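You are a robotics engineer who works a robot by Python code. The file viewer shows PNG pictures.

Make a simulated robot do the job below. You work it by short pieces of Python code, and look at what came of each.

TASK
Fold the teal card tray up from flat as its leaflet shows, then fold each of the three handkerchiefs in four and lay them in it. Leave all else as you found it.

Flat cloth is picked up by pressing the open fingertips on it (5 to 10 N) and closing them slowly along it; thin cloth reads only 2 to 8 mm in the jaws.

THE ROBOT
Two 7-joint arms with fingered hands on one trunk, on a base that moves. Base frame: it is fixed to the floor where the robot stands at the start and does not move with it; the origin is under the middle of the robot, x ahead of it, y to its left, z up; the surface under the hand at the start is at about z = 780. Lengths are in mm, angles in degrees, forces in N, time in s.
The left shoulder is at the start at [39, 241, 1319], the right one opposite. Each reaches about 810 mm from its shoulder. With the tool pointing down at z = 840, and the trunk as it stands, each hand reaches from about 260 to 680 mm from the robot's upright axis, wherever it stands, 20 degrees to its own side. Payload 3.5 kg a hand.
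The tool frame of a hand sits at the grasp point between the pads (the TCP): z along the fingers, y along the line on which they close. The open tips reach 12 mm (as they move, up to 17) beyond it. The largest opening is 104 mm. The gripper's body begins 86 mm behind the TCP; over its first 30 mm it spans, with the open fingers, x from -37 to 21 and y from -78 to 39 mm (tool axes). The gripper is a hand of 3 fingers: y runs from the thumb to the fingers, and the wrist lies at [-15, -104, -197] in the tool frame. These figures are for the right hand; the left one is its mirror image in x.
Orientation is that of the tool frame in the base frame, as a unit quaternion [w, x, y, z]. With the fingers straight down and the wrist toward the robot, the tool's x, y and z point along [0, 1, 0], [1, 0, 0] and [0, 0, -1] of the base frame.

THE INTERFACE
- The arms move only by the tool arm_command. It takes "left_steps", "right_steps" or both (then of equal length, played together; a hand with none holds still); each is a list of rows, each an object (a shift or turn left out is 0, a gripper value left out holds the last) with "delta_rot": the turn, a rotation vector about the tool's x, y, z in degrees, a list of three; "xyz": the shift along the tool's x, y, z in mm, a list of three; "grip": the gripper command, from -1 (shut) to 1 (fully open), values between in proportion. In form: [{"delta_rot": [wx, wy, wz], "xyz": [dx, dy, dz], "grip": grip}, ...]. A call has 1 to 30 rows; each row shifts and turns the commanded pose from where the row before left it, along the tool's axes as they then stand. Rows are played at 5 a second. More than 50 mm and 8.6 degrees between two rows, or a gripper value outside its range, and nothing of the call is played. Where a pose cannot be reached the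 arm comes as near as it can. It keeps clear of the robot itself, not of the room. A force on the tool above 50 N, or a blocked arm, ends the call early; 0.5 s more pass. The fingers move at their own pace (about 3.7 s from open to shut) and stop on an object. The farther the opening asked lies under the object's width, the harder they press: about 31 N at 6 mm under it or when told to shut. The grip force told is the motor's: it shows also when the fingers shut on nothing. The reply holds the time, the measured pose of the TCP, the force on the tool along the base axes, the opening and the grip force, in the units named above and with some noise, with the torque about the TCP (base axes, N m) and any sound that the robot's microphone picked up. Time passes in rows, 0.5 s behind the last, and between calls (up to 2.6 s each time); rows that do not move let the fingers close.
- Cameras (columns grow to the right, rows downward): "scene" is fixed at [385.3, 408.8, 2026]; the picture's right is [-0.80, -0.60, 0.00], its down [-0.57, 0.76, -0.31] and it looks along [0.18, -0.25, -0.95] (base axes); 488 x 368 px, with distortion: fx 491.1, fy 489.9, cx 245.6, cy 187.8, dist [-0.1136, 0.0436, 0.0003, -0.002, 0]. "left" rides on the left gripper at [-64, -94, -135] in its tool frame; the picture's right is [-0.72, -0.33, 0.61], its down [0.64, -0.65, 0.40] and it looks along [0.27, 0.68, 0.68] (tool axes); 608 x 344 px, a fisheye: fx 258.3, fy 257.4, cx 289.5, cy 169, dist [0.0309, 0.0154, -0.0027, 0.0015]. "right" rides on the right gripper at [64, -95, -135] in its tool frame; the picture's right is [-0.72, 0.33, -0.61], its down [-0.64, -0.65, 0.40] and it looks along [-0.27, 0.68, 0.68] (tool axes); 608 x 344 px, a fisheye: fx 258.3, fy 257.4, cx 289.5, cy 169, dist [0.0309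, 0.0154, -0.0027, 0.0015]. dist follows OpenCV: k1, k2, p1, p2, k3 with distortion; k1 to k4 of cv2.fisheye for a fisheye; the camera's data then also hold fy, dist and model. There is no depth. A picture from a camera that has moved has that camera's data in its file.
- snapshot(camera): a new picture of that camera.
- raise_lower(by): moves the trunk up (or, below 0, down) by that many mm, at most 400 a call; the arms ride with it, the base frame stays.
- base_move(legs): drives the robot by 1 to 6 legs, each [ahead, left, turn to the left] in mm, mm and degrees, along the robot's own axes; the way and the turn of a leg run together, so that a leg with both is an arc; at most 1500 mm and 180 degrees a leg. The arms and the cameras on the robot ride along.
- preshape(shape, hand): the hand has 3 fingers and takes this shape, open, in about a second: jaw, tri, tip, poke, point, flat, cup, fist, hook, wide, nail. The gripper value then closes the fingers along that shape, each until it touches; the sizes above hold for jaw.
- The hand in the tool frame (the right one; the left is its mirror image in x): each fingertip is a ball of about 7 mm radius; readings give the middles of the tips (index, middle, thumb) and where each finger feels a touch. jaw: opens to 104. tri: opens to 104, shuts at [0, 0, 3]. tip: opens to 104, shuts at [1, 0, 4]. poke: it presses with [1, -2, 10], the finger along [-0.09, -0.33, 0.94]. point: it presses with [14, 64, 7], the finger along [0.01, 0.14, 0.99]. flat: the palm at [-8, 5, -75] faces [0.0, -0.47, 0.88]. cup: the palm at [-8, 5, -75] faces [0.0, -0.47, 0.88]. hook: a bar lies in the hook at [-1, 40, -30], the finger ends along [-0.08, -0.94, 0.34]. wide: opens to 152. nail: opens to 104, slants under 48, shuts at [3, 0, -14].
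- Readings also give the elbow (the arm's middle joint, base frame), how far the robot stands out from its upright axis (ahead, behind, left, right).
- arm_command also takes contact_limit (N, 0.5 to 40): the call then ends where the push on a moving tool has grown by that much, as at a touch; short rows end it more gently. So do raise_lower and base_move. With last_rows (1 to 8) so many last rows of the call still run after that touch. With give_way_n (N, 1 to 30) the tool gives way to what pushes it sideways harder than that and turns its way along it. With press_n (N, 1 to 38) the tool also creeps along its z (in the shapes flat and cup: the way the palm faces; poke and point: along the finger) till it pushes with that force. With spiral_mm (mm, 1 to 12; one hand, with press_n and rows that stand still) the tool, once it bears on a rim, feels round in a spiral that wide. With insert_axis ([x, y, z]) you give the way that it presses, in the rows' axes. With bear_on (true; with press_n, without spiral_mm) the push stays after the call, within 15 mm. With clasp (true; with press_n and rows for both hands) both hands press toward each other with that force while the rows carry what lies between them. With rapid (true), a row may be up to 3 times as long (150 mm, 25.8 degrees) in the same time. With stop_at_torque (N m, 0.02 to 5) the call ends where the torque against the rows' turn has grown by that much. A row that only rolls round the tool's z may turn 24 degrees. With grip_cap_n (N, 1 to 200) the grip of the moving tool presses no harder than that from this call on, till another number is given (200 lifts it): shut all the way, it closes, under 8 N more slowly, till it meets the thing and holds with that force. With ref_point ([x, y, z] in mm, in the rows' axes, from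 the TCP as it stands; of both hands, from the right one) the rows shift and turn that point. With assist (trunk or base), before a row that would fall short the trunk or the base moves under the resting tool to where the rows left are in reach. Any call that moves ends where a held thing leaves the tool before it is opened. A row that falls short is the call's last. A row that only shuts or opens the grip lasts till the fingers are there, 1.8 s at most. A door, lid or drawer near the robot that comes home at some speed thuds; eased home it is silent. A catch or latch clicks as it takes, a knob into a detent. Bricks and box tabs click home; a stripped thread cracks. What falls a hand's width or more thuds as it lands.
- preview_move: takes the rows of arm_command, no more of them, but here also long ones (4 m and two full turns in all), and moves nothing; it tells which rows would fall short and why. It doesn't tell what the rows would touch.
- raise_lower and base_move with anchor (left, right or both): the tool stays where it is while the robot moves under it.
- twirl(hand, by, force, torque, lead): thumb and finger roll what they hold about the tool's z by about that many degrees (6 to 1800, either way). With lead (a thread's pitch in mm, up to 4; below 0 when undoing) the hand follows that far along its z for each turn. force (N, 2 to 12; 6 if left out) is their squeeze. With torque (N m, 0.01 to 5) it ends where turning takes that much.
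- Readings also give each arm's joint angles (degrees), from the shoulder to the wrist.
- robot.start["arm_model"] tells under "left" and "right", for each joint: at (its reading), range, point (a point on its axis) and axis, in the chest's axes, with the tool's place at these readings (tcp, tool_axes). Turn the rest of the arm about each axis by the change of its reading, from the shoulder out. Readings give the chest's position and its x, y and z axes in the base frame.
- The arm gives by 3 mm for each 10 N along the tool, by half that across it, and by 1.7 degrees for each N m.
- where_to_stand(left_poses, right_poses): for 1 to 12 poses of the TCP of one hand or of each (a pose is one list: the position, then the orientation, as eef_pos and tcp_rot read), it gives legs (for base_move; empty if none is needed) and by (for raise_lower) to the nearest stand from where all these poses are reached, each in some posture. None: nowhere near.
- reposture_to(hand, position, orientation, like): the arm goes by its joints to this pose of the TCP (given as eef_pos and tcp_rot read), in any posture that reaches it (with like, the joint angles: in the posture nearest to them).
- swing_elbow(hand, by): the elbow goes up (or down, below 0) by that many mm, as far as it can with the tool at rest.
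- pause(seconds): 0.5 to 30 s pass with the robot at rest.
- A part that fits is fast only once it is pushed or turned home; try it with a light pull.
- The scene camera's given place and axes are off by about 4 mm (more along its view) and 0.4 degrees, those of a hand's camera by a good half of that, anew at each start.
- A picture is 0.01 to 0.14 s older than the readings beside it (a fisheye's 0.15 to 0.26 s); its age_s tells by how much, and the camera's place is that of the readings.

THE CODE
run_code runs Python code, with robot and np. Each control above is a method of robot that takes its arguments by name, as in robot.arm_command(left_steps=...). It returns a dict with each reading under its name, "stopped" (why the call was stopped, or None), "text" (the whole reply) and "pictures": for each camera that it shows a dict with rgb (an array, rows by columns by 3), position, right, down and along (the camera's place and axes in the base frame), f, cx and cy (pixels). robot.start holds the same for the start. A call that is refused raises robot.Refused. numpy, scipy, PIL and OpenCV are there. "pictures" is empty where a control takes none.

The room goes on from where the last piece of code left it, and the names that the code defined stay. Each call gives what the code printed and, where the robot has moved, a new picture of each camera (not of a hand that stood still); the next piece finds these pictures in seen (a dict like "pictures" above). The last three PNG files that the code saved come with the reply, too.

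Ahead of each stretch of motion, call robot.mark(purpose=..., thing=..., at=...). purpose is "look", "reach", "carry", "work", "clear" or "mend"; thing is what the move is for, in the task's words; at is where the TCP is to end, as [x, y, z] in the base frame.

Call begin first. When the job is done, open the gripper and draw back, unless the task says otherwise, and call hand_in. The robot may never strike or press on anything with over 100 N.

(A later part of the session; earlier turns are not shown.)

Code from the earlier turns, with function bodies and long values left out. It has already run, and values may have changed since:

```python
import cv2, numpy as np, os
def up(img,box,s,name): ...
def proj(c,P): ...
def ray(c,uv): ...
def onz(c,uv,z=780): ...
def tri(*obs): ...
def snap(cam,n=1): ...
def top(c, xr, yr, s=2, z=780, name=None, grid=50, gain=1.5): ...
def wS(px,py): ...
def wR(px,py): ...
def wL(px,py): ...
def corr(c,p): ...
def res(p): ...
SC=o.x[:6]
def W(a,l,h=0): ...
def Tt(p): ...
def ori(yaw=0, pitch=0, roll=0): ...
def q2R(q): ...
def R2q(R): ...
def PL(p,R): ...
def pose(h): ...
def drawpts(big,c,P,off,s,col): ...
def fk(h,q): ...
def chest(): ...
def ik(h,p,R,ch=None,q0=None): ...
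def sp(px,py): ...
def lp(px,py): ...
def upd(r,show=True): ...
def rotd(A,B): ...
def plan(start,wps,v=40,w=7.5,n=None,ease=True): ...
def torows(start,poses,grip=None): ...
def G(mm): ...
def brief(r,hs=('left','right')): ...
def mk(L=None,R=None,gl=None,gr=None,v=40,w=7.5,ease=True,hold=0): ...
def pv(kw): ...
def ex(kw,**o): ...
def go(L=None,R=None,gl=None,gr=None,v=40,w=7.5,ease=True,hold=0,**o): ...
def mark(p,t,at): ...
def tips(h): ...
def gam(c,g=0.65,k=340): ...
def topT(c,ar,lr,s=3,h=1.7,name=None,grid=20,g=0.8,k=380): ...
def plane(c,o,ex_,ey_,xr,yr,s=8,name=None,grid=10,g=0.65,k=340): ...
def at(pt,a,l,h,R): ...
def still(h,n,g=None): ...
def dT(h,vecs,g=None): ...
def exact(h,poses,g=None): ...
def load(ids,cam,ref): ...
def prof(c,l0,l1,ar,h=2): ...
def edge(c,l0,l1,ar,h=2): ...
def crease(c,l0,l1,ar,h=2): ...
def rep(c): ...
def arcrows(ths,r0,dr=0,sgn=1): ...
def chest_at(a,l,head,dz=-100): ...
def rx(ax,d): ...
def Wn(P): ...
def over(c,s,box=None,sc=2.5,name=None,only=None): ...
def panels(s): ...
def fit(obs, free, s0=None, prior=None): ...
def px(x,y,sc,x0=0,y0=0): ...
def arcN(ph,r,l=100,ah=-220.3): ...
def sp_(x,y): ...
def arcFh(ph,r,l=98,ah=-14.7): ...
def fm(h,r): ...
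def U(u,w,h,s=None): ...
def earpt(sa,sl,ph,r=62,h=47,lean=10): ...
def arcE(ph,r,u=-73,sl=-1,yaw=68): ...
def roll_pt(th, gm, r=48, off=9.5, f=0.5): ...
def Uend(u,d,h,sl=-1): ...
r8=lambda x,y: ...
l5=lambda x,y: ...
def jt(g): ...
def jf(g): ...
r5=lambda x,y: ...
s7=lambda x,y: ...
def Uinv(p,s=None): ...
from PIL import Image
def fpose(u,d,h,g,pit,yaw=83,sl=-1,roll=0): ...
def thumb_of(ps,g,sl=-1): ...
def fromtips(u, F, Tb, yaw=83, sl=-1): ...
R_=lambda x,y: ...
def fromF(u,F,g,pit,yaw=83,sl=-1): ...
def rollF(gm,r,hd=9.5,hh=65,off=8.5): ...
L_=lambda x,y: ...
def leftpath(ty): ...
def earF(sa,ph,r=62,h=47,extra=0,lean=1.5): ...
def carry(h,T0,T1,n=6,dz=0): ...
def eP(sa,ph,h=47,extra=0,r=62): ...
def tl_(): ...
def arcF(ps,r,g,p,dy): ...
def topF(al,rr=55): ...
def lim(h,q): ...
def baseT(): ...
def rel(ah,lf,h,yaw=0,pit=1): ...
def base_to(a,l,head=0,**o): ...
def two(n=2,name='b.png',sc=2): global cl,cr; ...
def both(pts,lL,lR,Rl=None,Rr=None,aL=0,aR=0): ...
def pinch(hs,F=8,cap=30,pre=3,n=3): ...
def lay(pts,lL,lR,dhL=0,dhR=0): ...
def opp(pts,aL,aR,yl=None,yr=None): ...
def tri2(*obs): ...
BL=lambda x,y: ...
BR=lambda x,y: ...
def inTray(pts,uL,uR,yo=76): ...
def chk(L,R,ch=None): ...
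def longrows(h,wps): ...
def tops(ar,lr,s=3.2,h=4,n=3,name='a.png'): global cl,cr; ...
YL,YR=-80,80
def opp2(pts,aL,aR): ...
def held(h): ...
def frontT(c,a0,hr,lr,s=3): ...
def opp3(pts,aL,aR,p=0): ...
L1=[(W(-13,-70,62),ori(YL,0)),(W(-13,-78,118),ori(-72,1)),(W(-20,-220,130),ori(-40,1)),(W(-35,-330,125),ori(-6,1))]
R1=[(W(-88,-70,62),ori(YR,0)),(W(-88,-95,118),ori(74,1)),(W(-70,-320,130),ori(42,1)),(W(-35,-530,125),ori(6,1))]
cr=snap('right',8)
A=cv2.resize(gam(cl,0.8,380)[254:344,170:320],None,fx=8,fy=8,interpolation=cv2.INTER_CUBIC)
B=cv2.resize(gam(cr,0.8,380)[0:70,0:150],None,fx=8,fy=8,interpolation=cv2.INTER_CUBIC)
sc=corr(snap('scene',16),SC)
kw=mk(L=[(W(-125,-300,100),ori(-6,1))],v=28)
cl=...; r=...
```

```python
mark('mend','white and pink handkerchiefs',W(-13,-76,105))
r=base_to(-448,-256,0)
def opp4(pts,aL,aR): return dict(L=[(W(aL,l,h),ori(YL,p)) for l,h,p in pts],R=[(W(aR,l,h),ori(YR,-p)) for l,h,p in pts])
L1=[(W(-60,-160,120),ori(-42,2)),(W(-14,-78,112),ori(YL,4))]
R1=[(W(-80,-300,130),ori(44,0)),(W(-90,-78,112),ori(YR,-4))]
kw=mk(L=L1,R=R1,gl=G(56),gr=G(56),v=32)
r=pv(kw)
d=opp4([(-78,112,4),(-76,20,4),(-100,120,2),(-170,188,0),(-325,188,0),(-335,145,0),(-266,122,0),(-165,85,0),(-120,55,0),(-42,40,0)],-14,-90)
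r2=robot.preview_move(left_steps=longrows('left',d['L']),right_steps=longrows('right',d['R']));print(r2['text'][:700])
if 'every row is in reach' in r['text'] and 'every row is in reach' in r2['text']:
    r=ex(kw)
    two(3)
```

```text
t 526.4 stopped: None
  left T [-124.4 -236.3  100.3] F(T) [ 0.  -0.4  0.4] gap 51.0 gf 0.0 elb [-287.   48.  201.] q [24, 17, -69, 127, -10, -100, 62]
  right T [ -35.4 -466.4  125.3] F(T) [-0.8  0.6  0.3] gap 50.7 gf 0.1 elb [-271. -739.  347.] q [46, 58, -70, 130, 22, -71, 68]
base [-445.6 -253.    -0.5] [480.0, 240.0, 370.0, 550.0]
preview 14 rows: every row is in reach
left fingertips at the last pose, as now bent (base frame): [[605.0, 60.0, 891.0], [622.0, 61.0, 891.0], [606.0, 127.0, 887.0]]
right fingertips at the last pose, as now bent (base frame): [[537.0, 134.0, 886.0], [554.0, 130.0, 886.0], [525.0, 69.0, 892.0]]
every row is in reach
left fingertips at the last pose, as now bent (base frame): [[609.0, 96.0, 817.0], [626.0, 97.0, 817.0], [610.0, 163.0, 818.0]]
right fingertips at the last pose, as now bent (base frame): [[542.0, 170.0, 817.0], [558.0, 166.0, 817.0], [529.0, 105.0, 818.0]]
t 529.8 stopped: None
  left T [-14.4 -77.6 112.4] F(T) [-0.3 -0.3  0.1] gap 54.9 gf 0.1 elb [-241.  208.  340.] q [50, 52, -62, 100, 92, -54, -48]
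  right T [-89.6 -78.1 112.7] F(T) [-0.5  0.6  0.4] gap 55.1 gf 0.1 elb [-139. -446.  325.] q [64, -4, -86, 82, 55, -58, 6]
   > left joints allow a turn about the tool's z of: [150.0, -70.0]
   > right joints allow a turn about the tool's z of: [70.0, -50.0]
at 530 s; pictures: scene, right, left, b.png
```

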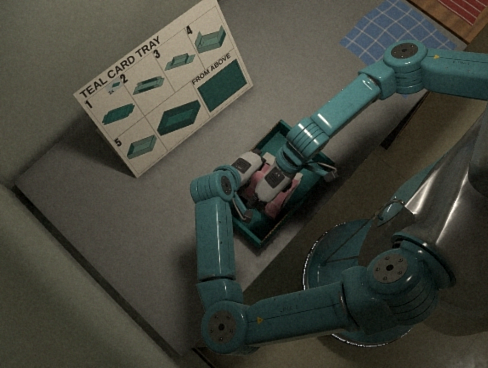

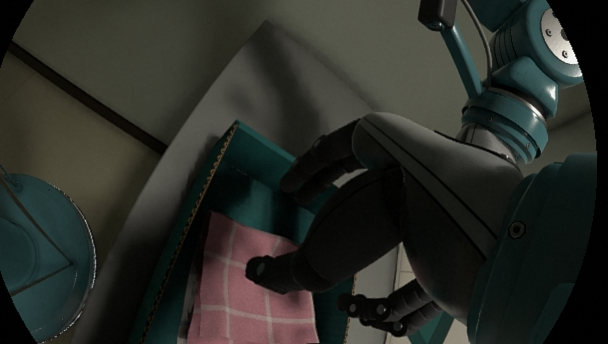

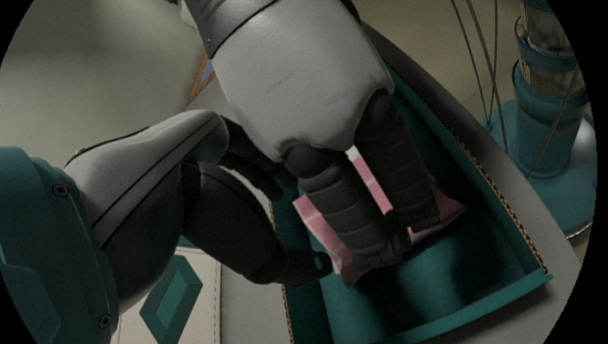

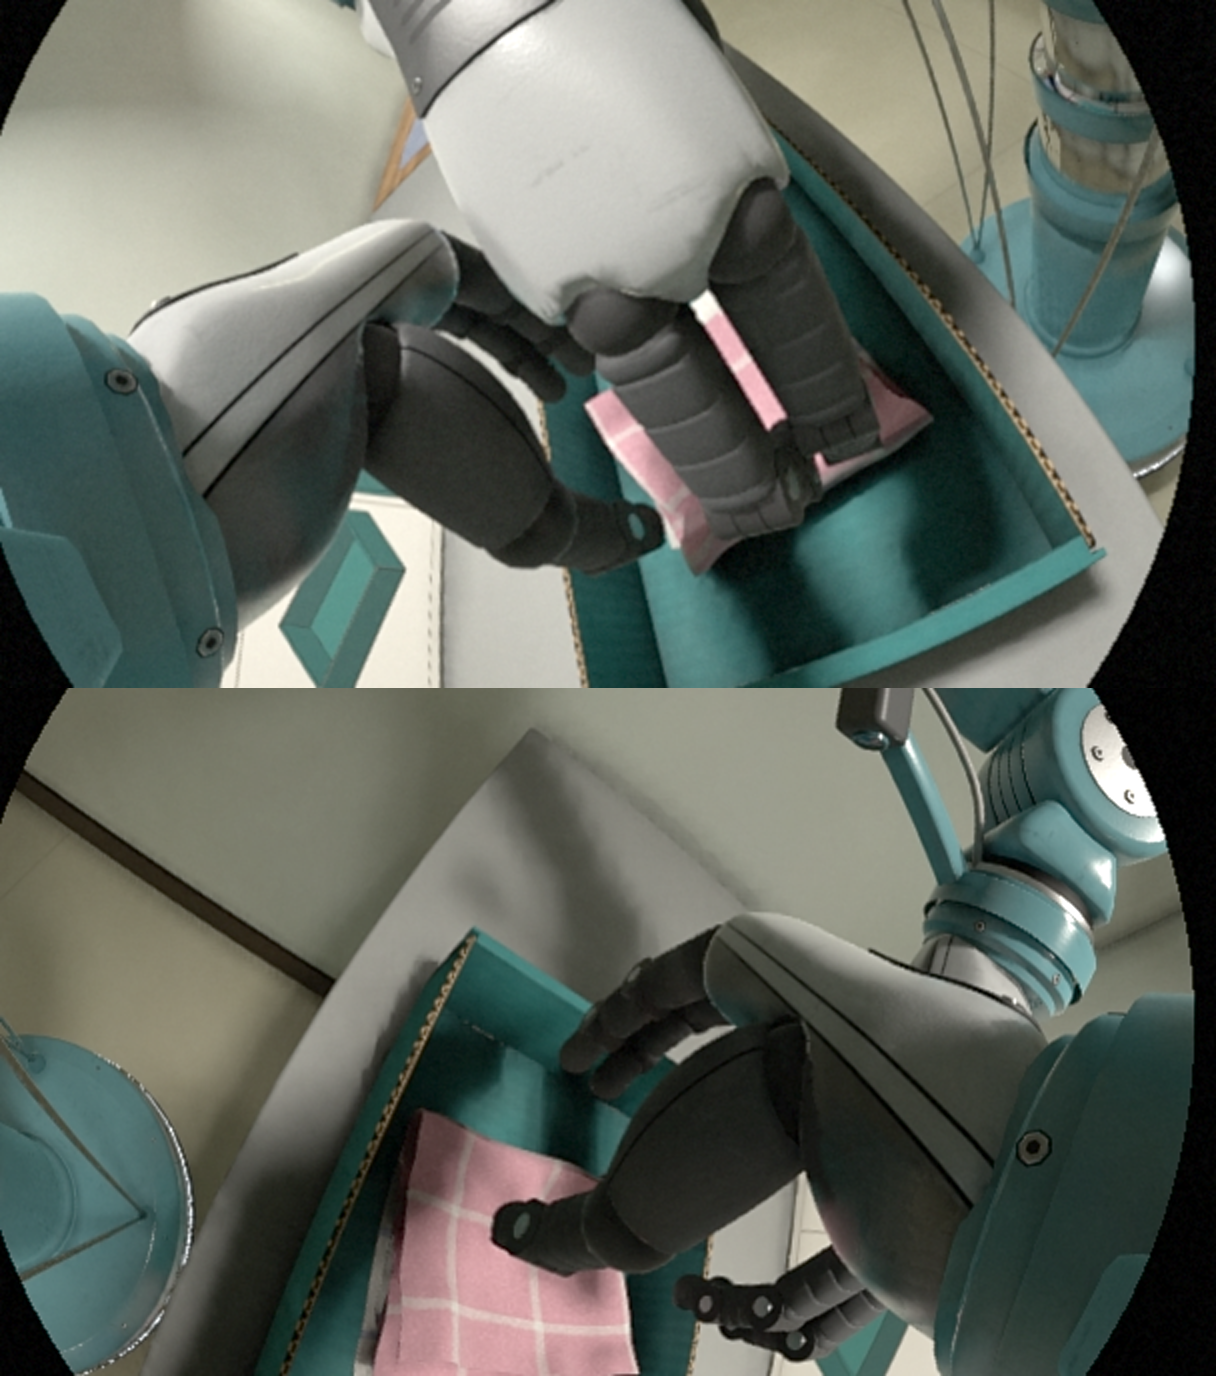

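```python
print(tri2(BL(932,418),BR(420,1110)))
print('tray corner',tri2(BL(1098,550),BR(474,929)))
A=topT(cl,(-150,50),(-200,20),s=4,h=24,grid=20,g=0.7,k=400);B=topT(cr,(-150,50),(-200,20),s=4,h=24,grid=20,g=0.7,k=400)
Image.fromarray(np.hstack([A,B])).save('a.png')
```

```text
(array([-117.7,  -62.2,   24.8]), [1.3, 1.3])
tray corner (array([-139.5,   14.9,   66.5]), [0.3, 0.3])
at 530 s; pictures: a.png
```

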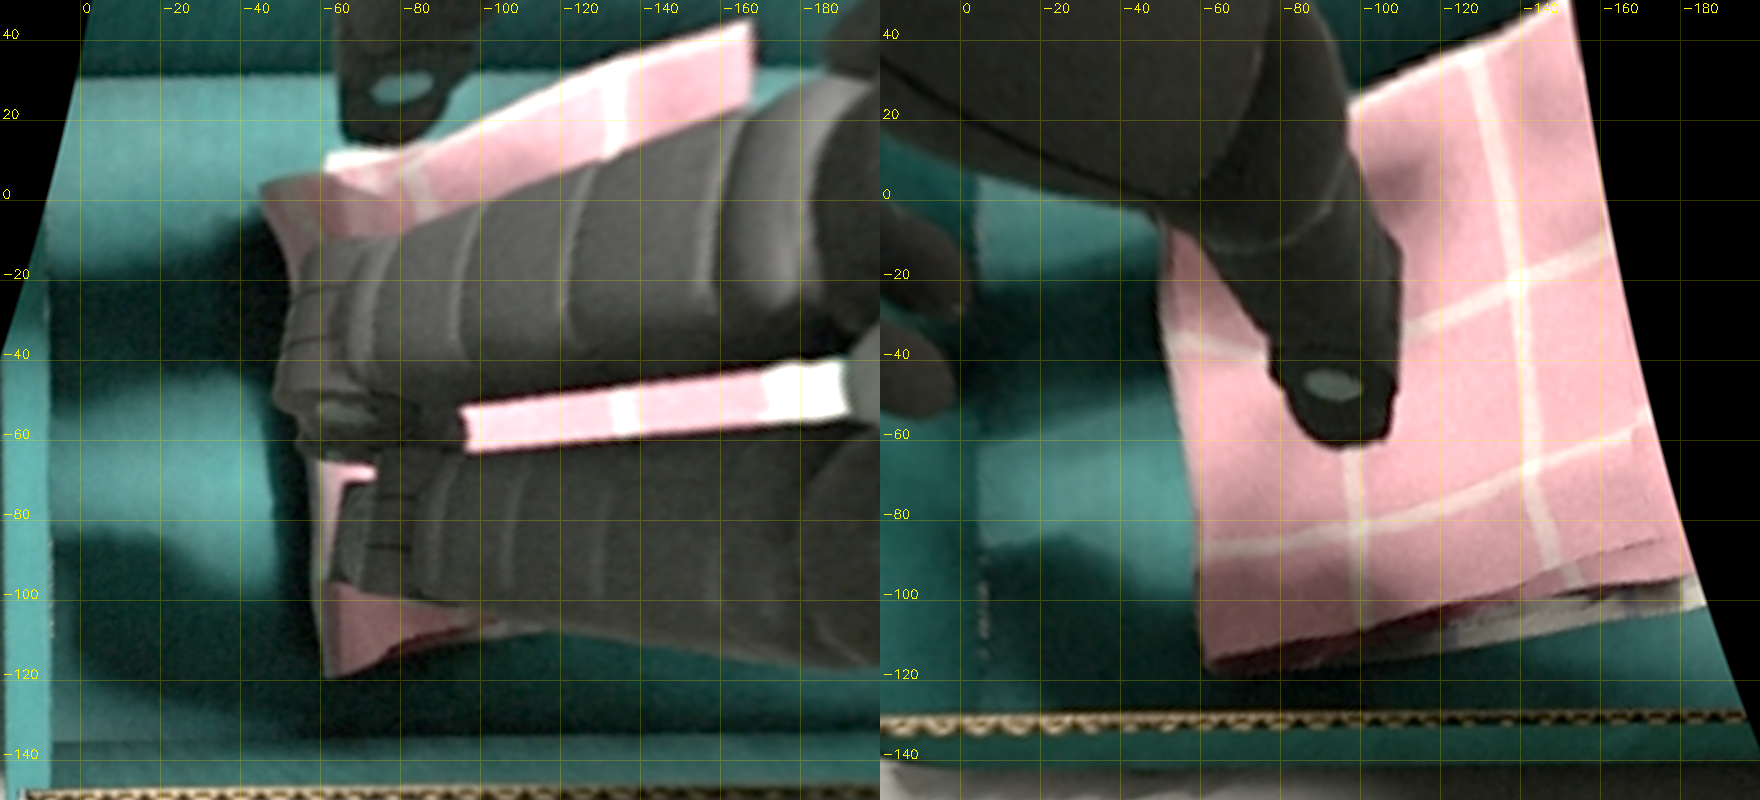

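```python
mark('mend','white and pink handkerchiefs',W(-14,-73,24))
r=go(L=[(W(-14,-73,60),ori(YL,4)),(W(-14,-73,25),ori(YL,4))],R=[(W(-90,-78,60),ori(YR,-4)),(W(-90,-78,25),ori(YR,-4))],gl=G(56),gr=G(56),v=20)
assert not r['stopped']
r=pinch(['left','right'],F=7);print(held('left'),held('right'))
mark('mend','white and pink handkerchiefs',W(-14,-100,90))
r=go(L=[(W(-14,-80,50),ori(YL,3)),(W(-14,-104,92),ori(YL,1))],R=[(W(-89,-83,50),ori(YR,-3)),(W(-89,-104,92),ori(YR,-1))],v=16);print(held('left'),held('right'))
two(2)
```

```text
t 531.5 stopped: None
  left T [-13.6 -73.5  24.7] F(T) [-0.4 -0.3  0.3] gap 54.9 gf 0.2 elb [-245.  183.  303.] q [42, 46, -62, 86, 93, -49, -62]
  right T [-90.3 -78.3  24.5] F(T) [-0.6  0.4  0.8] gap 55.1 gf 0.0 elb [-164. -433.  293.] q [57, -7, -91, 69, 54, -47, -1]
   > left joints allow a turn about the tool's z of: [140.0, -80.0]
   > right joints allow a turn about the tool's z of: [60.0, -40.0]
t 535.6 stopped: None
  left T [-13.3 -75.3  18.2] F(T) [-0.3 -1.3  6.6] gap 0.0 gf 29.6 elb [-246.  180.  299.] q [42, 45, -62, 85, 93, -48, -64]
  right T [-90.2 -78.1  15.9] F(T) [-0.9  1.   6.9] gap 0.0 gf 30.3 elb [-168. -429.  290.] q [56, -8, -92, 67, 54, -46, -2]
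   > left_mean force: [-0.65, -0.2, 5.34]
   > right_mean force: [-0.48, 0.83, 4.87]
   > left joints allow a turn about the tool's z of: [140.0, -70.0]
   > right joints allow a turn about the tool's z of: [50.0, -40.0]
left [[-5.8, 2.9, 3.5], [6.6, 3.0, 2.7], [-2.1, -12.1, 3.3]]
right [[5.5, -1.5, 2.8], [-10.8, 0.4, 4.1], [0.5, -15.5, 1.8]]
(15.1, 29.6) (14.9, 30.3)
t 537.5 stopped: None
  left T [ -13.6 -102.8   89.2] F(T) [-0.4 -0.4 -0.2] gap 0.0 gf 29.5 elb [-228.  186.  323.] q [49, 47, -63, 98, 84, -55, -44]
  right T [ -88.7 -104.7   88.4] F(T) [-0.5  1.  -0.3] gap 0.0 gf 29.8 elb [-146. -480.  307.] q [61, 2, -87, 87, 53, -54, 5]
   > left joints allow a turn about the tool's z of: [150.0, -70.0]
   > right joints allow a turn about the tool's z of: [80.0, -70.0]
(15.1, 29.5) (13.9, 29.8)
at 537 s; pictures: scene, right, left, b.png
```

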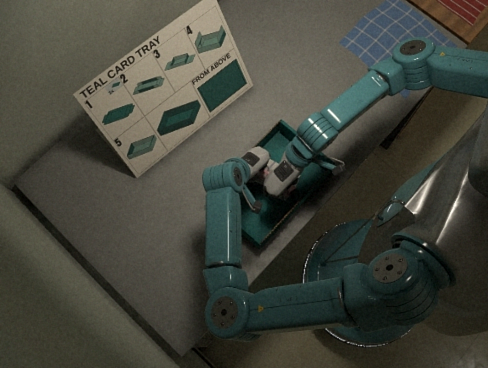

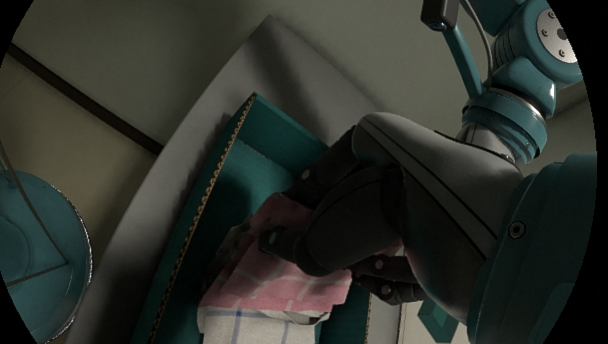

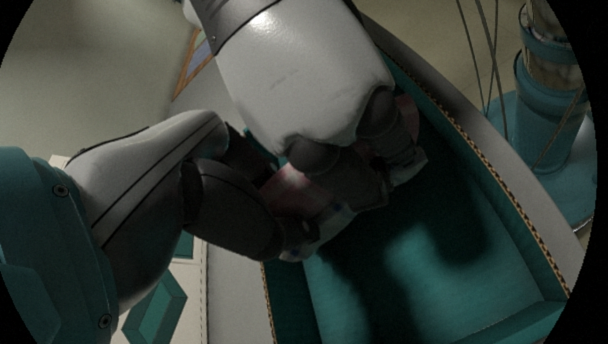

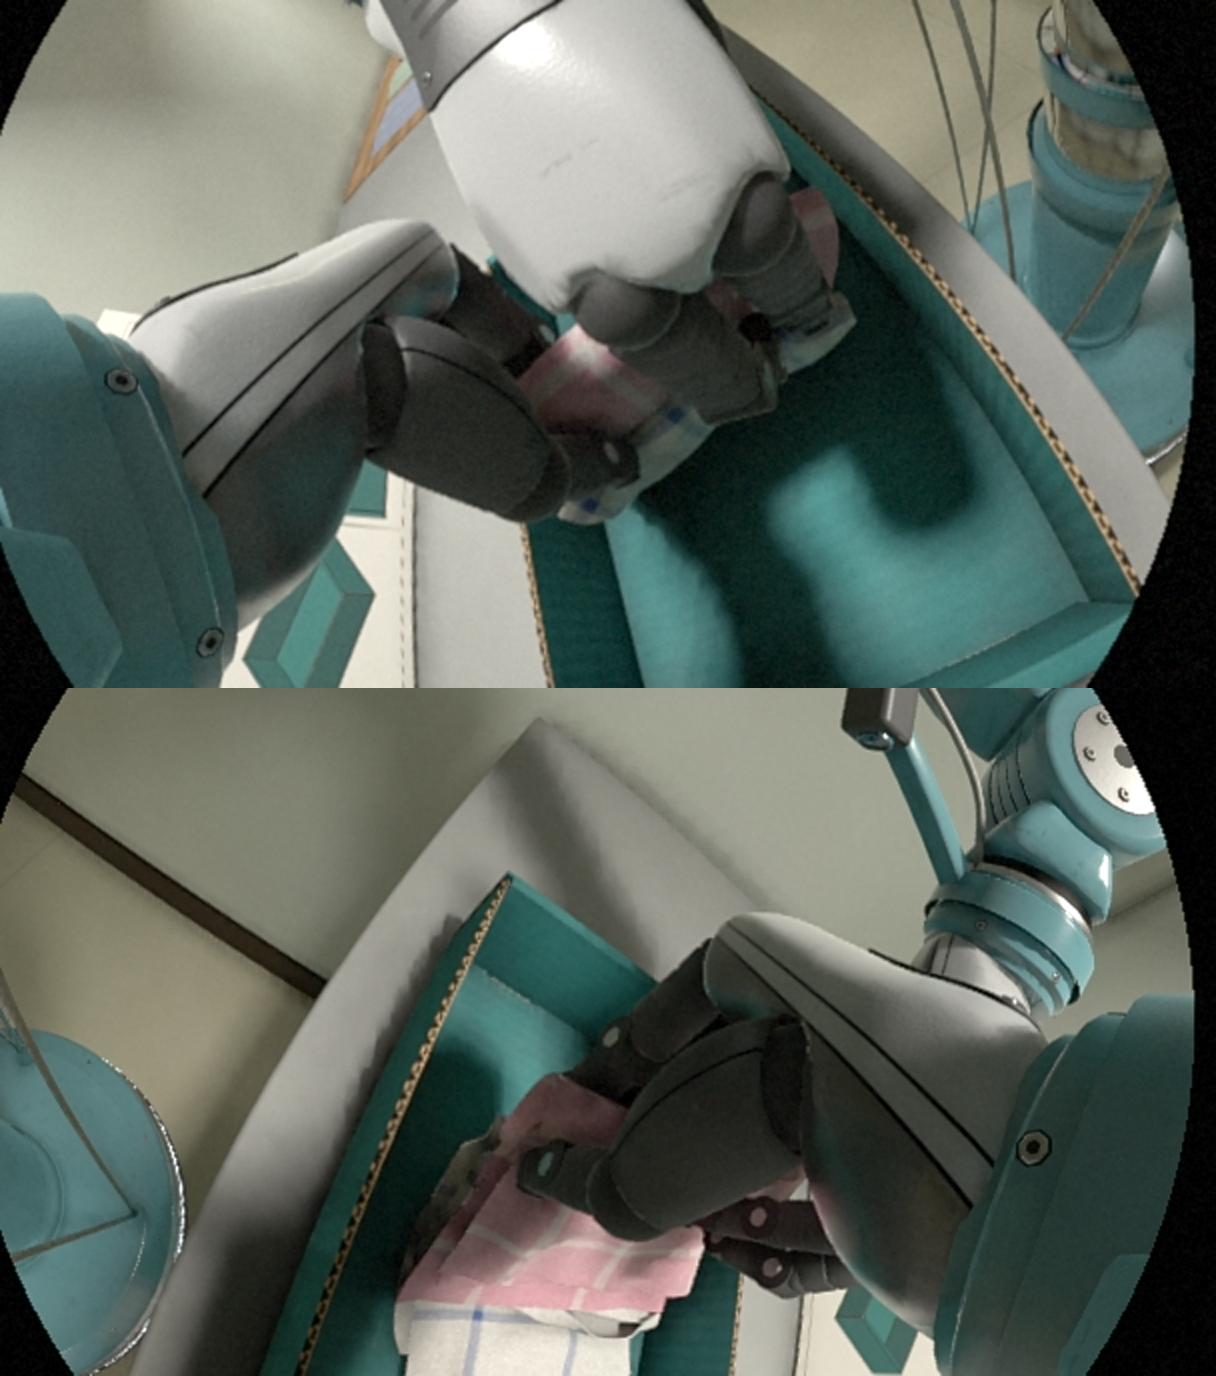

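```python
mark('mend','white and pink handkerchiefs',W(-14,-335,150))
r=go(**opp4([(-125,150,0),(-190,200,0),(-300,200,0),(-345,170,0),(-345,150,0)],-14,-89),v=26);print(held('left'),held('right'))
robot.snapshot(camera='left');robot.snapshot(camera='left')
two(2)
```

```text
t 540.7 stopped: None
  left T [ -14.9 -345.5  149. ] F(T) [-0.4 -0.3  0.4] gap 0.0 gf 30.0 elb [-136.   12.  322.] q [62, 11, -72, 88, 64, -62, -11]
  right T [ -88.3 -346.   148.5] F(T) [0.1 1.3 0.1] gap 0.0 gf 29.6 elb [-213. -704.  358.] q [61, 48, -77, 121, 72, -54, -13]
   > left joints allow a turn about the tool's z of: [70.0, -70.0]
   > right joints allow a turn about the tool's z of: [90.0, -90.0]
(15.1, 30.0) (13.9, 29.6)
at 541 s; pictures: scene, right, left, b.png
```

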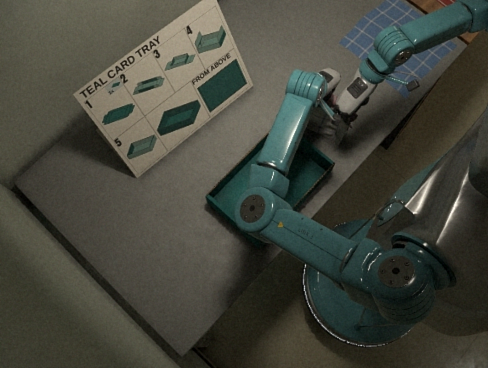

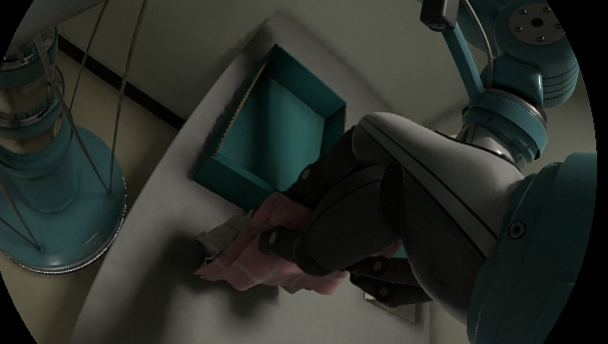

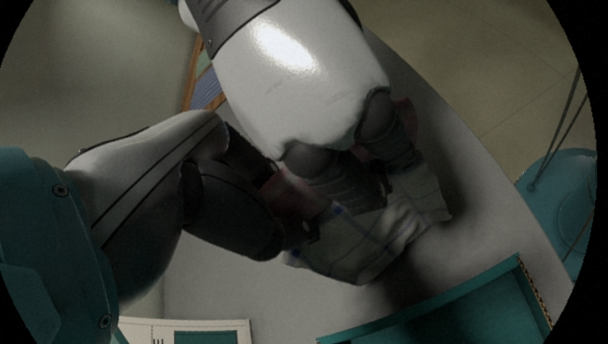

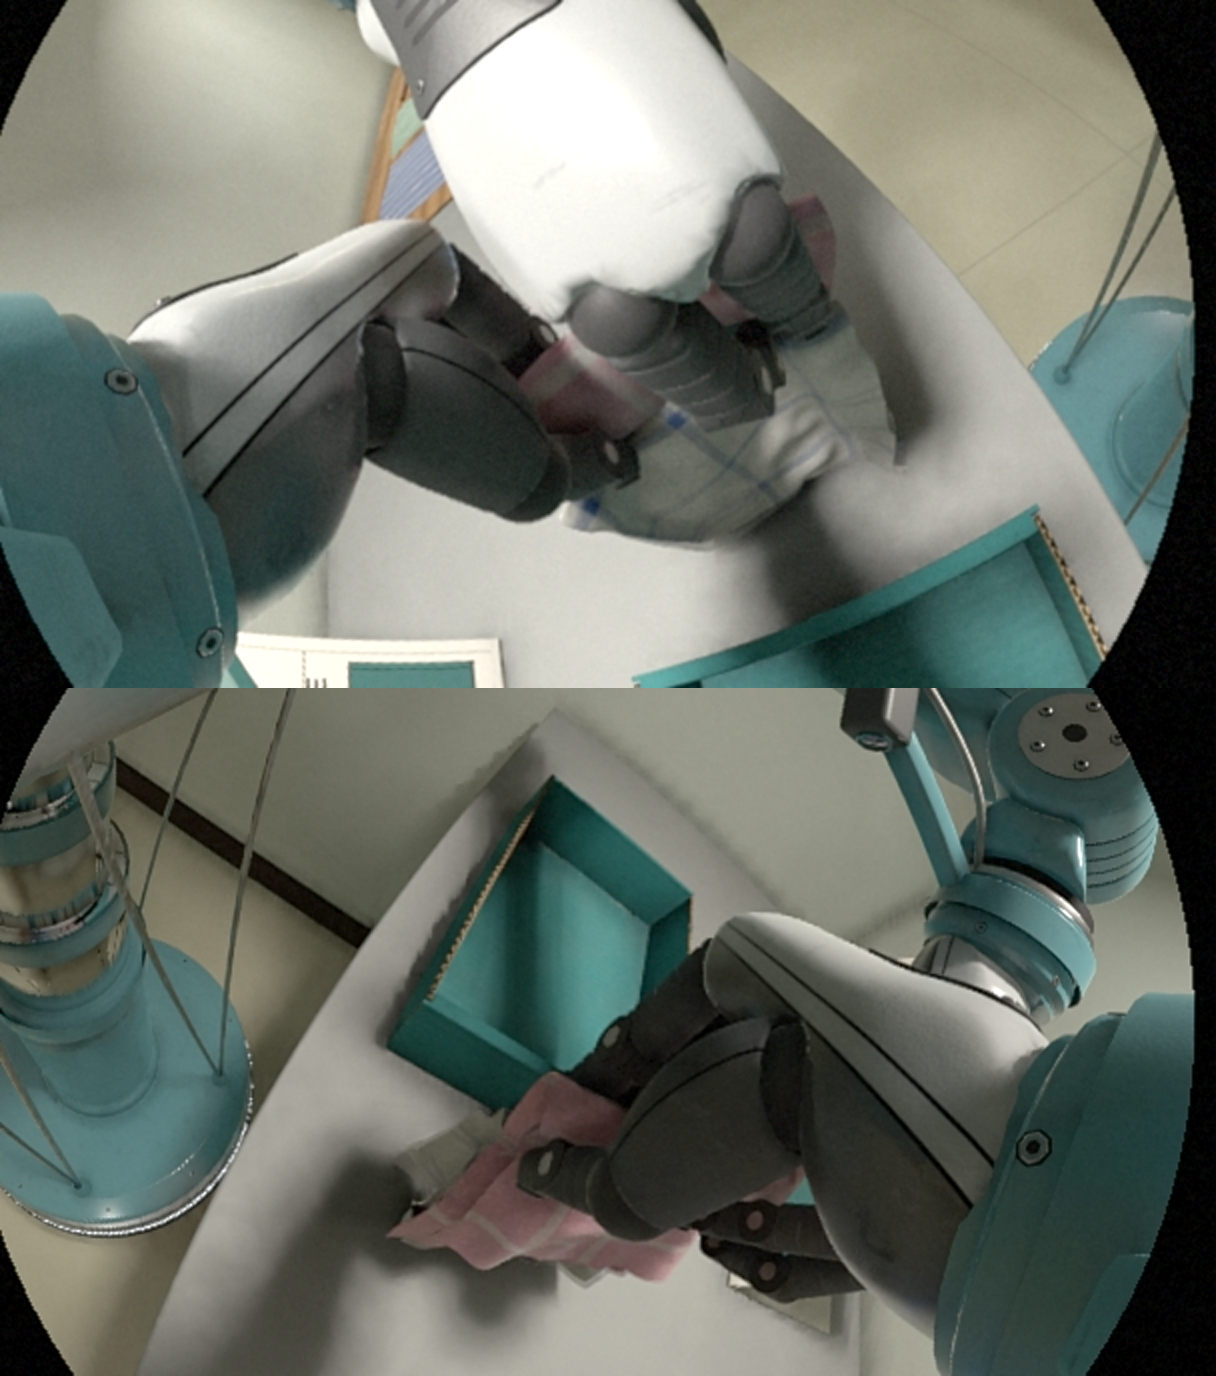

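```python
kw=mk(**opp4([(-305,140,0),(-266,126,0),(-215,108,0),(-165,88,0),(-120,62,2),(-85,42,4),(-56,34,5)],-15,-90),v=18)
r=pv(kw)
if 'every row is in reach' in r['text']:
    mark('mend','white and pink handkerchiefs',W(-15,-56,34))
    r=ex(kw);print(held('left'),held('right'))
    two(2)
    sc=corr(snap('scene',8),SC)
    topT(sc,(-180,100),(-330,60),s=3,h=15,name='a.png',grid=20,g=0.8,k=400)
```

```text
preview 19 rows: every row is in reach
left fingertips at the last pose, as now bent (base frame): [[604.0, 112.0, 811.0], [617.0, 113.0, 811.0], [607.0, 127.0, 810.0]]
right fingertips at the last pose, as now bent (base frame): [[531.0, 125.0, 812.0], [548.0, 120.0, 811.0], [533.0, 110.0, 814.0]]
t 546.9 stopped: None
  left T [-15.3 -56.   34.3] F(T) [-0.4 -0.7  0.4] gap 0.0 gf 30.1 elb [-251.  196.  315.] q [43, 49, -63, 87, 98, -49, -65]
  right T [-89.2 -55.7  35.1] F(T) [-1.   0.7 -0.1] gap 0.0 gf 29.9 elb [-174. -406.  292.] q [55, -12, -87, 64, 52, -51, -4]
   > left joints allow a turn about the tool's z of: [140.0, -70.0]
   > right joints allow a turn about the tool's z of: [40.0, -30.0]
(15.3, 30.1) (14.3, 29.9)
at 547 s; pictures: scene, right, left, b.png, a.png
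```

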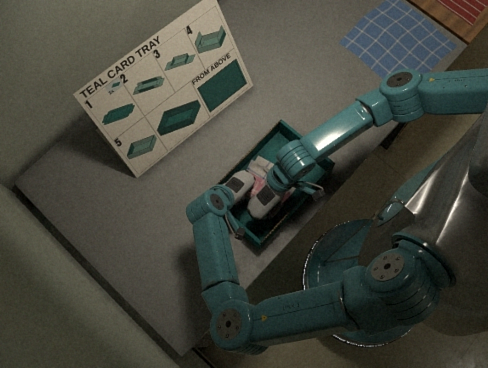

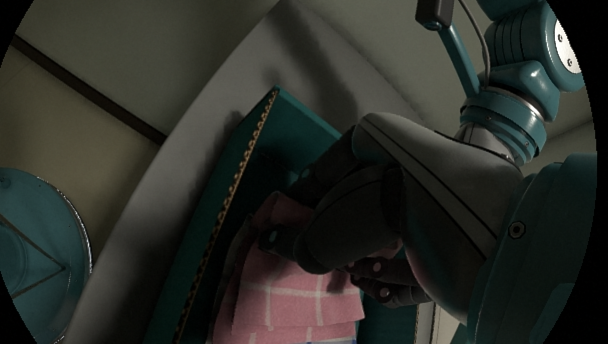

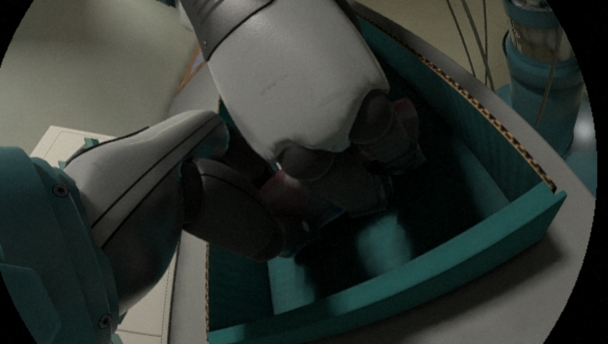

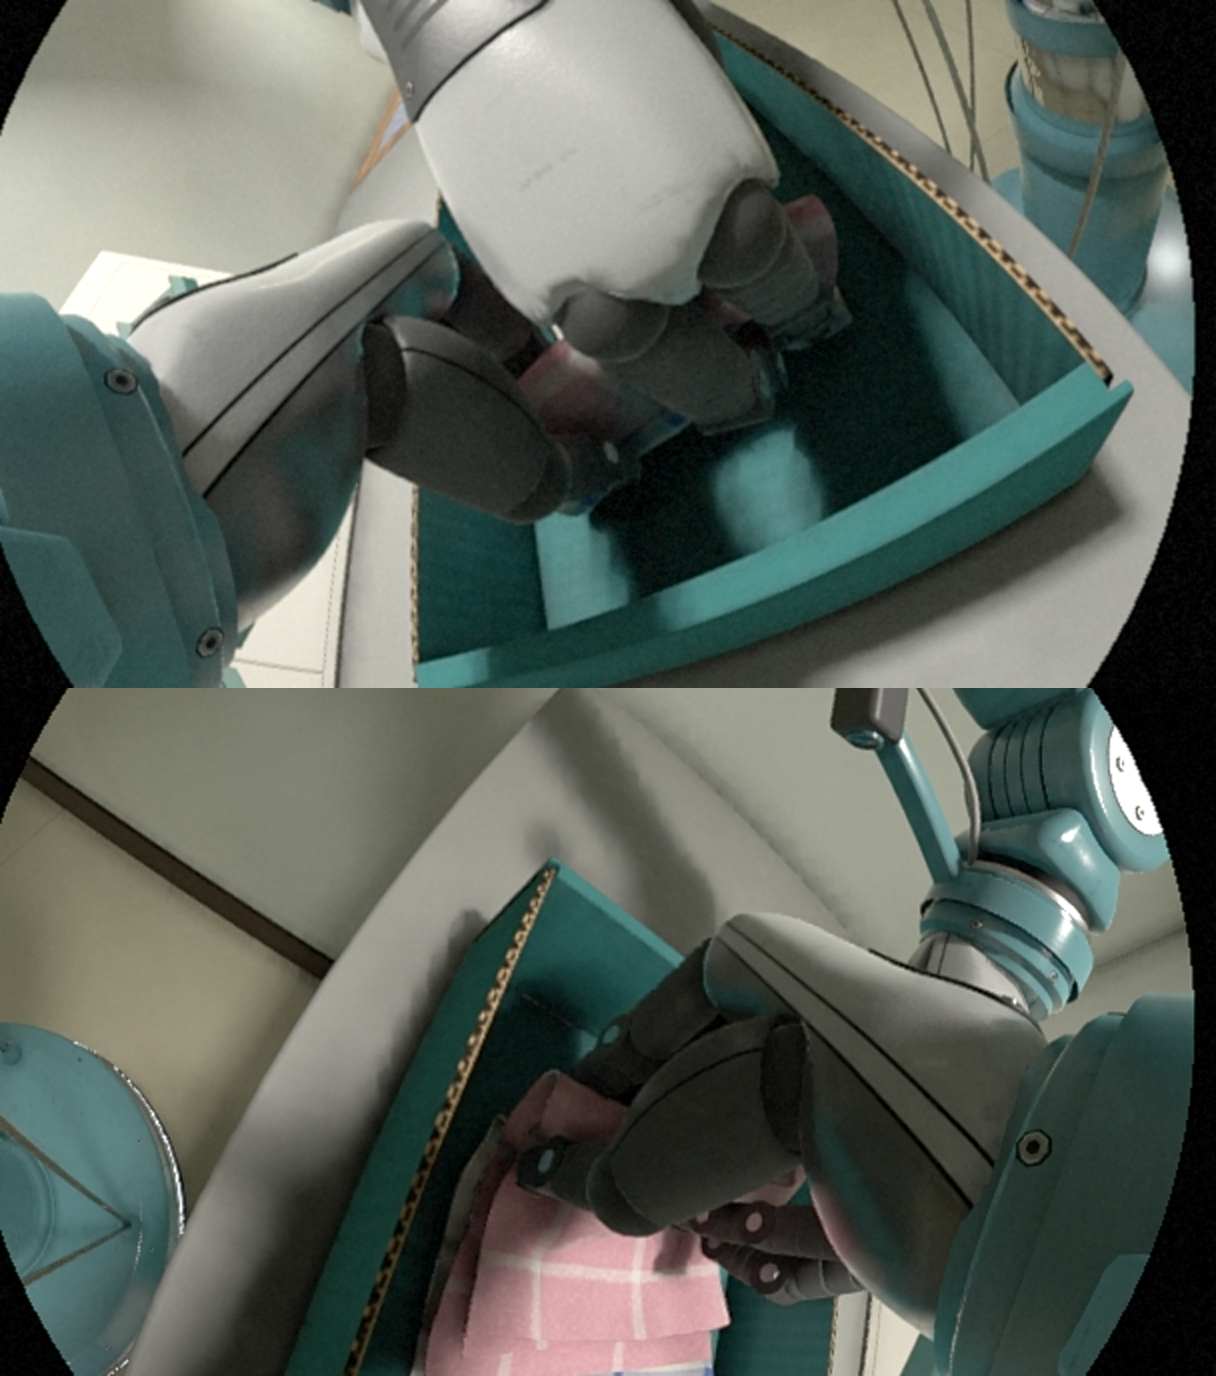

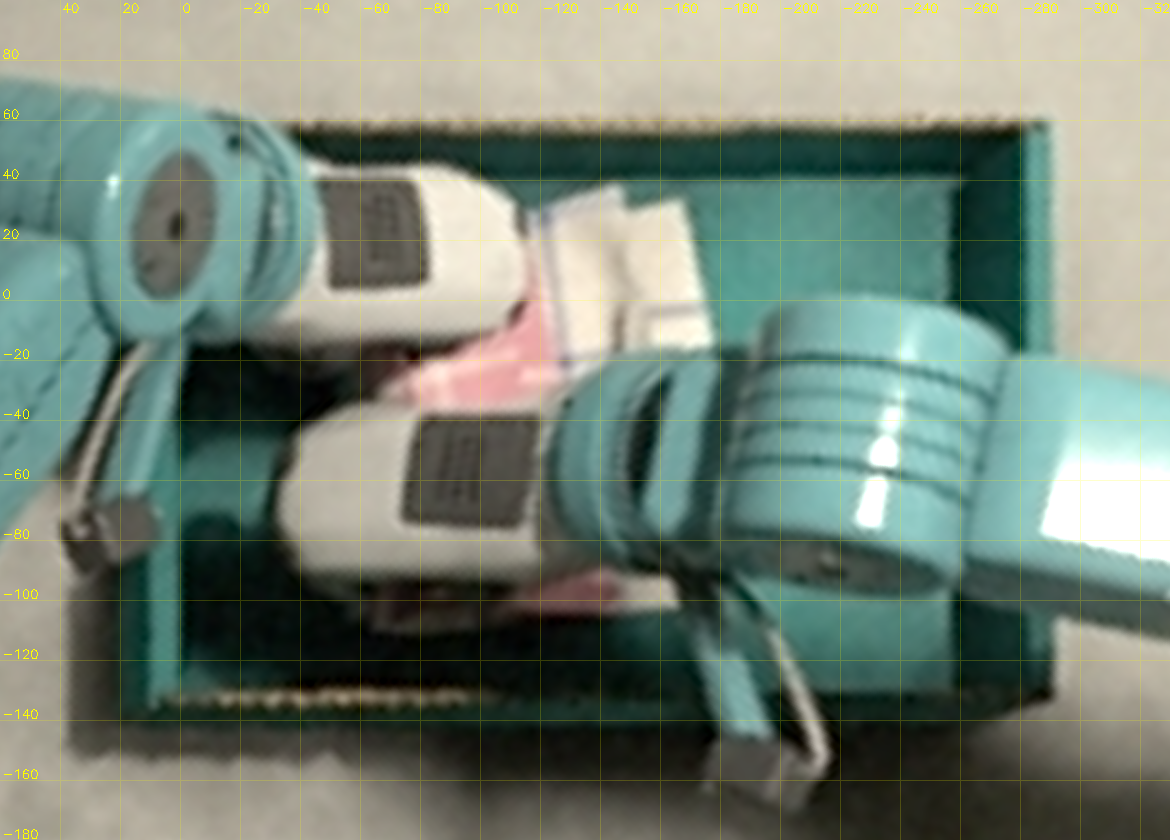

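```python
mark('clear','white and pink handkerchiefs',W(-15,-45,115))
r=ex({h+'_steps':[dict(xyz=[0,0,0],grip=G(30))] for h in('left','right')})
L1=[(W(-15,-46,52),ori(YL,5)),(W(-15,-38,78),ori(YL,4)),(W(-15,-55,122),ori(-72,2)),(W(-20,-180,132),ori(-40,1)),(W(-35,-270,128),ori(-6,1))]
R1=[(W(-90,-46,52),ori(YR,-5)),(W(-90,-38,78),ori(YR,-4)),(W(-90,-70,122),ori(74,-1)),(W(-70,-280,132),ori(42,1)),(W(-35,-470,128),ori(6,1))]
kw=mk(L=L1,R=R1,gl=lambda t:G(30 if t<.25 else 52),gr=lambda t:G(30 if t<.25 else 52),v=30)
r=pv(kw)
if 'every row is in reach' in r['text']:
    r=ex(kw)
    cl=snap('left',6)
    uv=proj(cl,np.array([W(-45,-100,15)]))[0];print(uv)
    x0=int(uv[0])-90;y0=min(int(uv[1])-70,344-130)
    up(gam(cl,0.8,380),(x0,y0,x0+190,y0+130),7,'b.png')
    sc=corr(snap('scene',10),SC)
    topT(sc,(-160,70),(-300,40),s=3.6,h=18,name='a.png',grid=20,g=0.9,k=440)
```

```text
t 548.0 stopped: None
  left T [-15.3 -56.2  34.5] F(T) [-0.5 -0.5  0.3] gap 31.4 gf 0.1 elb [-251.  196.  315.] q [43, 49, -63, 87, 98, -49, -65]
  right T [-89.2 -55.8  35.2] F(T) [-1.1  1.2 -0.4] gap 28.4 gf 0.0 elb [-174. -406.  292.] q [55, -12, -87, 64, 52, -51, -4]
   > left_mean force: [-0.49, -0.5, 0.48]
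   > right_mean force: [-0.89, 0.99, -0.27]
   > left joints allow a turn about the tool's z of: [140.0, -70.0]
   > right joints allow a turn about the tool's z of: [40.0, -30.0]
preview 18 rows: every row is in reach
left fingertips at the last pose, as now bent (base frame): [[588.0, -106.0, 904.0], [591.0, -89.0, 904.0], [545.0, -90.0, 904.0]]
right fingertips at the last pose, as now bent (base frame): [[567.0, -287.0, 906.0], [568.0, -304.0, 906.0], [521.0, -293.0, 906.0]]
t 552.1 stopped: None
  left T [ -34.9 -269.7  128. ] F(T) [0.1 0.  0.2] gap 50.7 gf 0.1 elb [-205.   17.  243.] q [42, 11, -68, 112, 4, -98, 65]
  right T [ -35.3 -469.6  129.1] F(T) [-0.8  0.9 -0.2] gap 50.3 gf 0.1 elb [-273. -741.  349.] q [46, 59, -69, 130, 23, -71, 68]
   > left joints allow a turn about the tool's z of: [230.0, -30.0]
   > right joints allow a turn about the tool's z of: [50.0, -230.0]
[259.55839974 335.58269372]
at 552 s; pictures: scene, right, left, b.png, a.png
```

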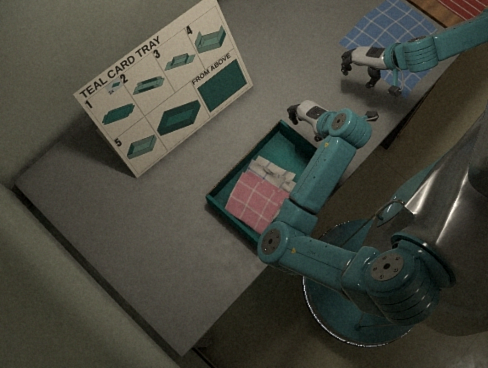

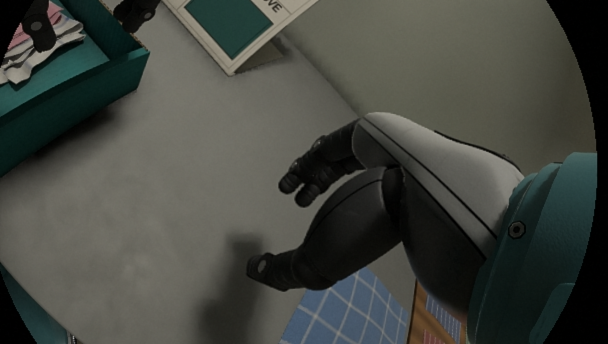

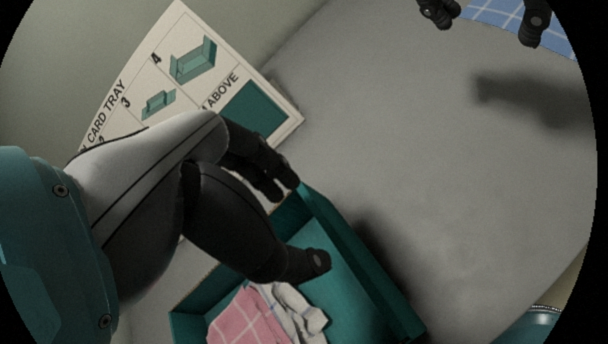

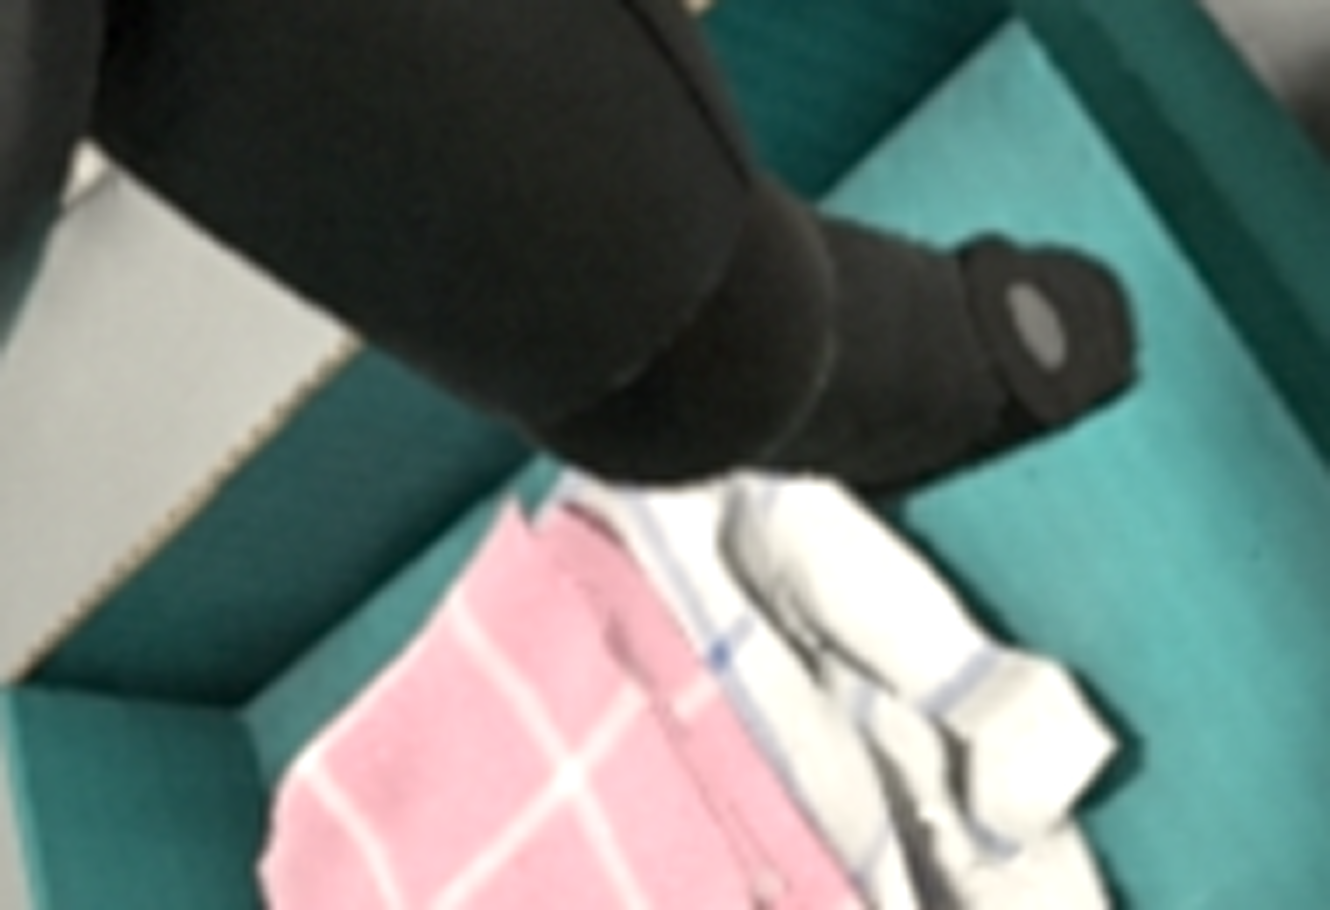

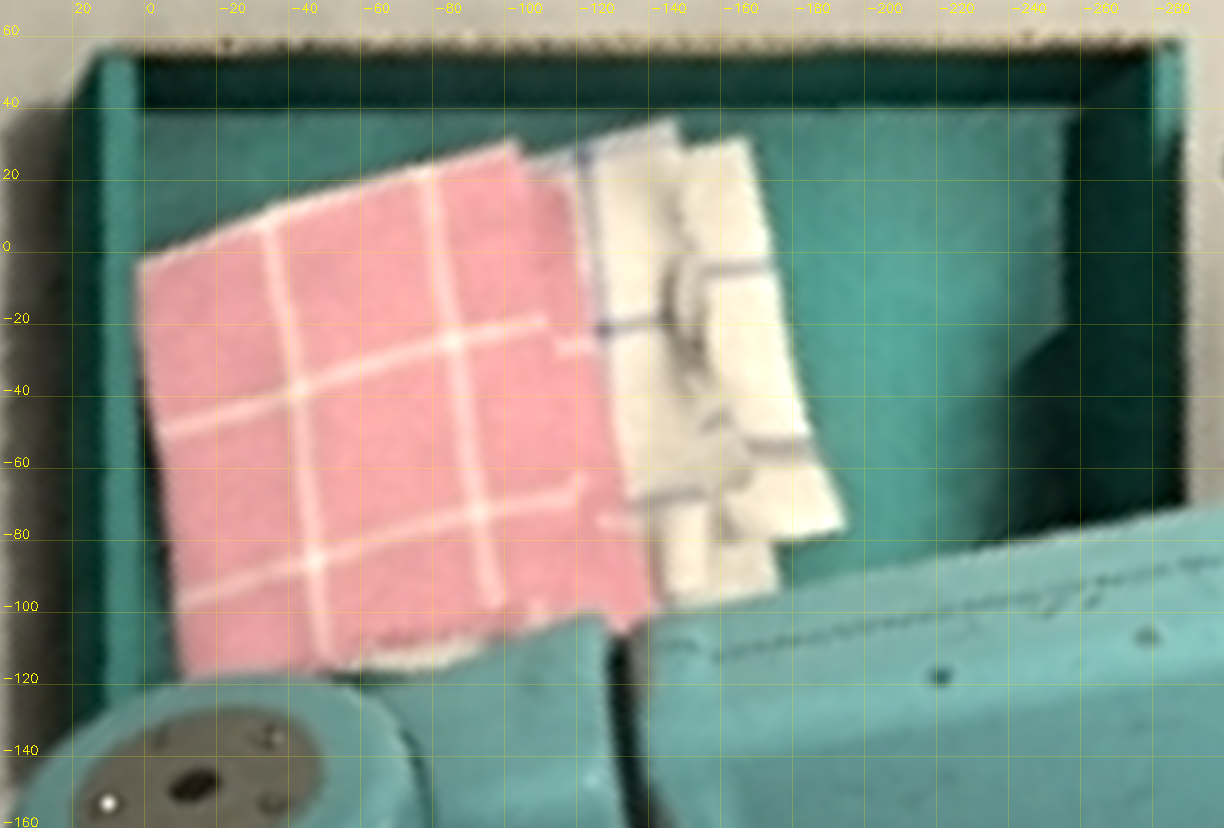

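```python
mark('reach','blue handkerchief',W(-30,-632,55))
r=base_to(-462,-640,0)
kw=mk(L=[(W(-32,-632,55),ori(-2,0))],R=[(W(-38,-830,55),ori(0,0))],gl=G(52),gr=G(52),v=26)
r=pv(kw)
if 'every row is in reach' in r['text']:
    r=ex(kw)
    tops((-140,80),(-890,-570),2.8,h=1.5)
```

```text
t 554.6 stopped: None
  left T [ -48.7 -649.6  128. ] F(T) [0.1 0.1 0.3] gap 50.7 gf 0.1 elb [-221. -364.  243.] q [42, 11, -68, 112, 4, -97, 65]
  right T [ -47.5 -848.6  129.3] F(T) [-0.7  1.1  0.5] gap 50.3 gf 0.1 elb [ -282. -1124.   349.] q [46, 59, -69, 130, 23, -71, 68]
base [-4.599e+02 -6.374e+02  3.000e-01] [480.0, 240.0, 340.0, 550.0]
preview 4 rows: every row is in reach
left fingertips at the last pose, as now bent (base frame): [[561.0, -466.0, 831.0], [564.0, -449.0, 831.0], [496.0, -450.0, 832.0]]
right fingertips at the last pose, as now bent (base frame): [[536.0, -649.0, 831.0], [534.0, -666.0, 831.0], [469.0, -648.0, 832.0]]
t 555.8 stopped: None
  left T [ -32.5 -633.1   54.4] F(T) [ 0.1 -0.3  0.3] gap 50.7 gf 0.1 elb [-242. -356.  229.] q [38, 13, -69, 101, 1, -85, 68]
  right T [ -38.1 -830.8   55.2] F(T) [-1.2  1.4  0.5] gap 50.3 gf 0.0 elb [ -276. -1088.   301.] q [40, 49, -72, 118, 12, -71, 74]
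   > left joints allow a turn about the tool's z of: [170.0, -60.0]
   > right joints allow a turn about the tool's z of: [60.0, -60.0]
at 556 s; pictures: scene, right, left, a.png
```

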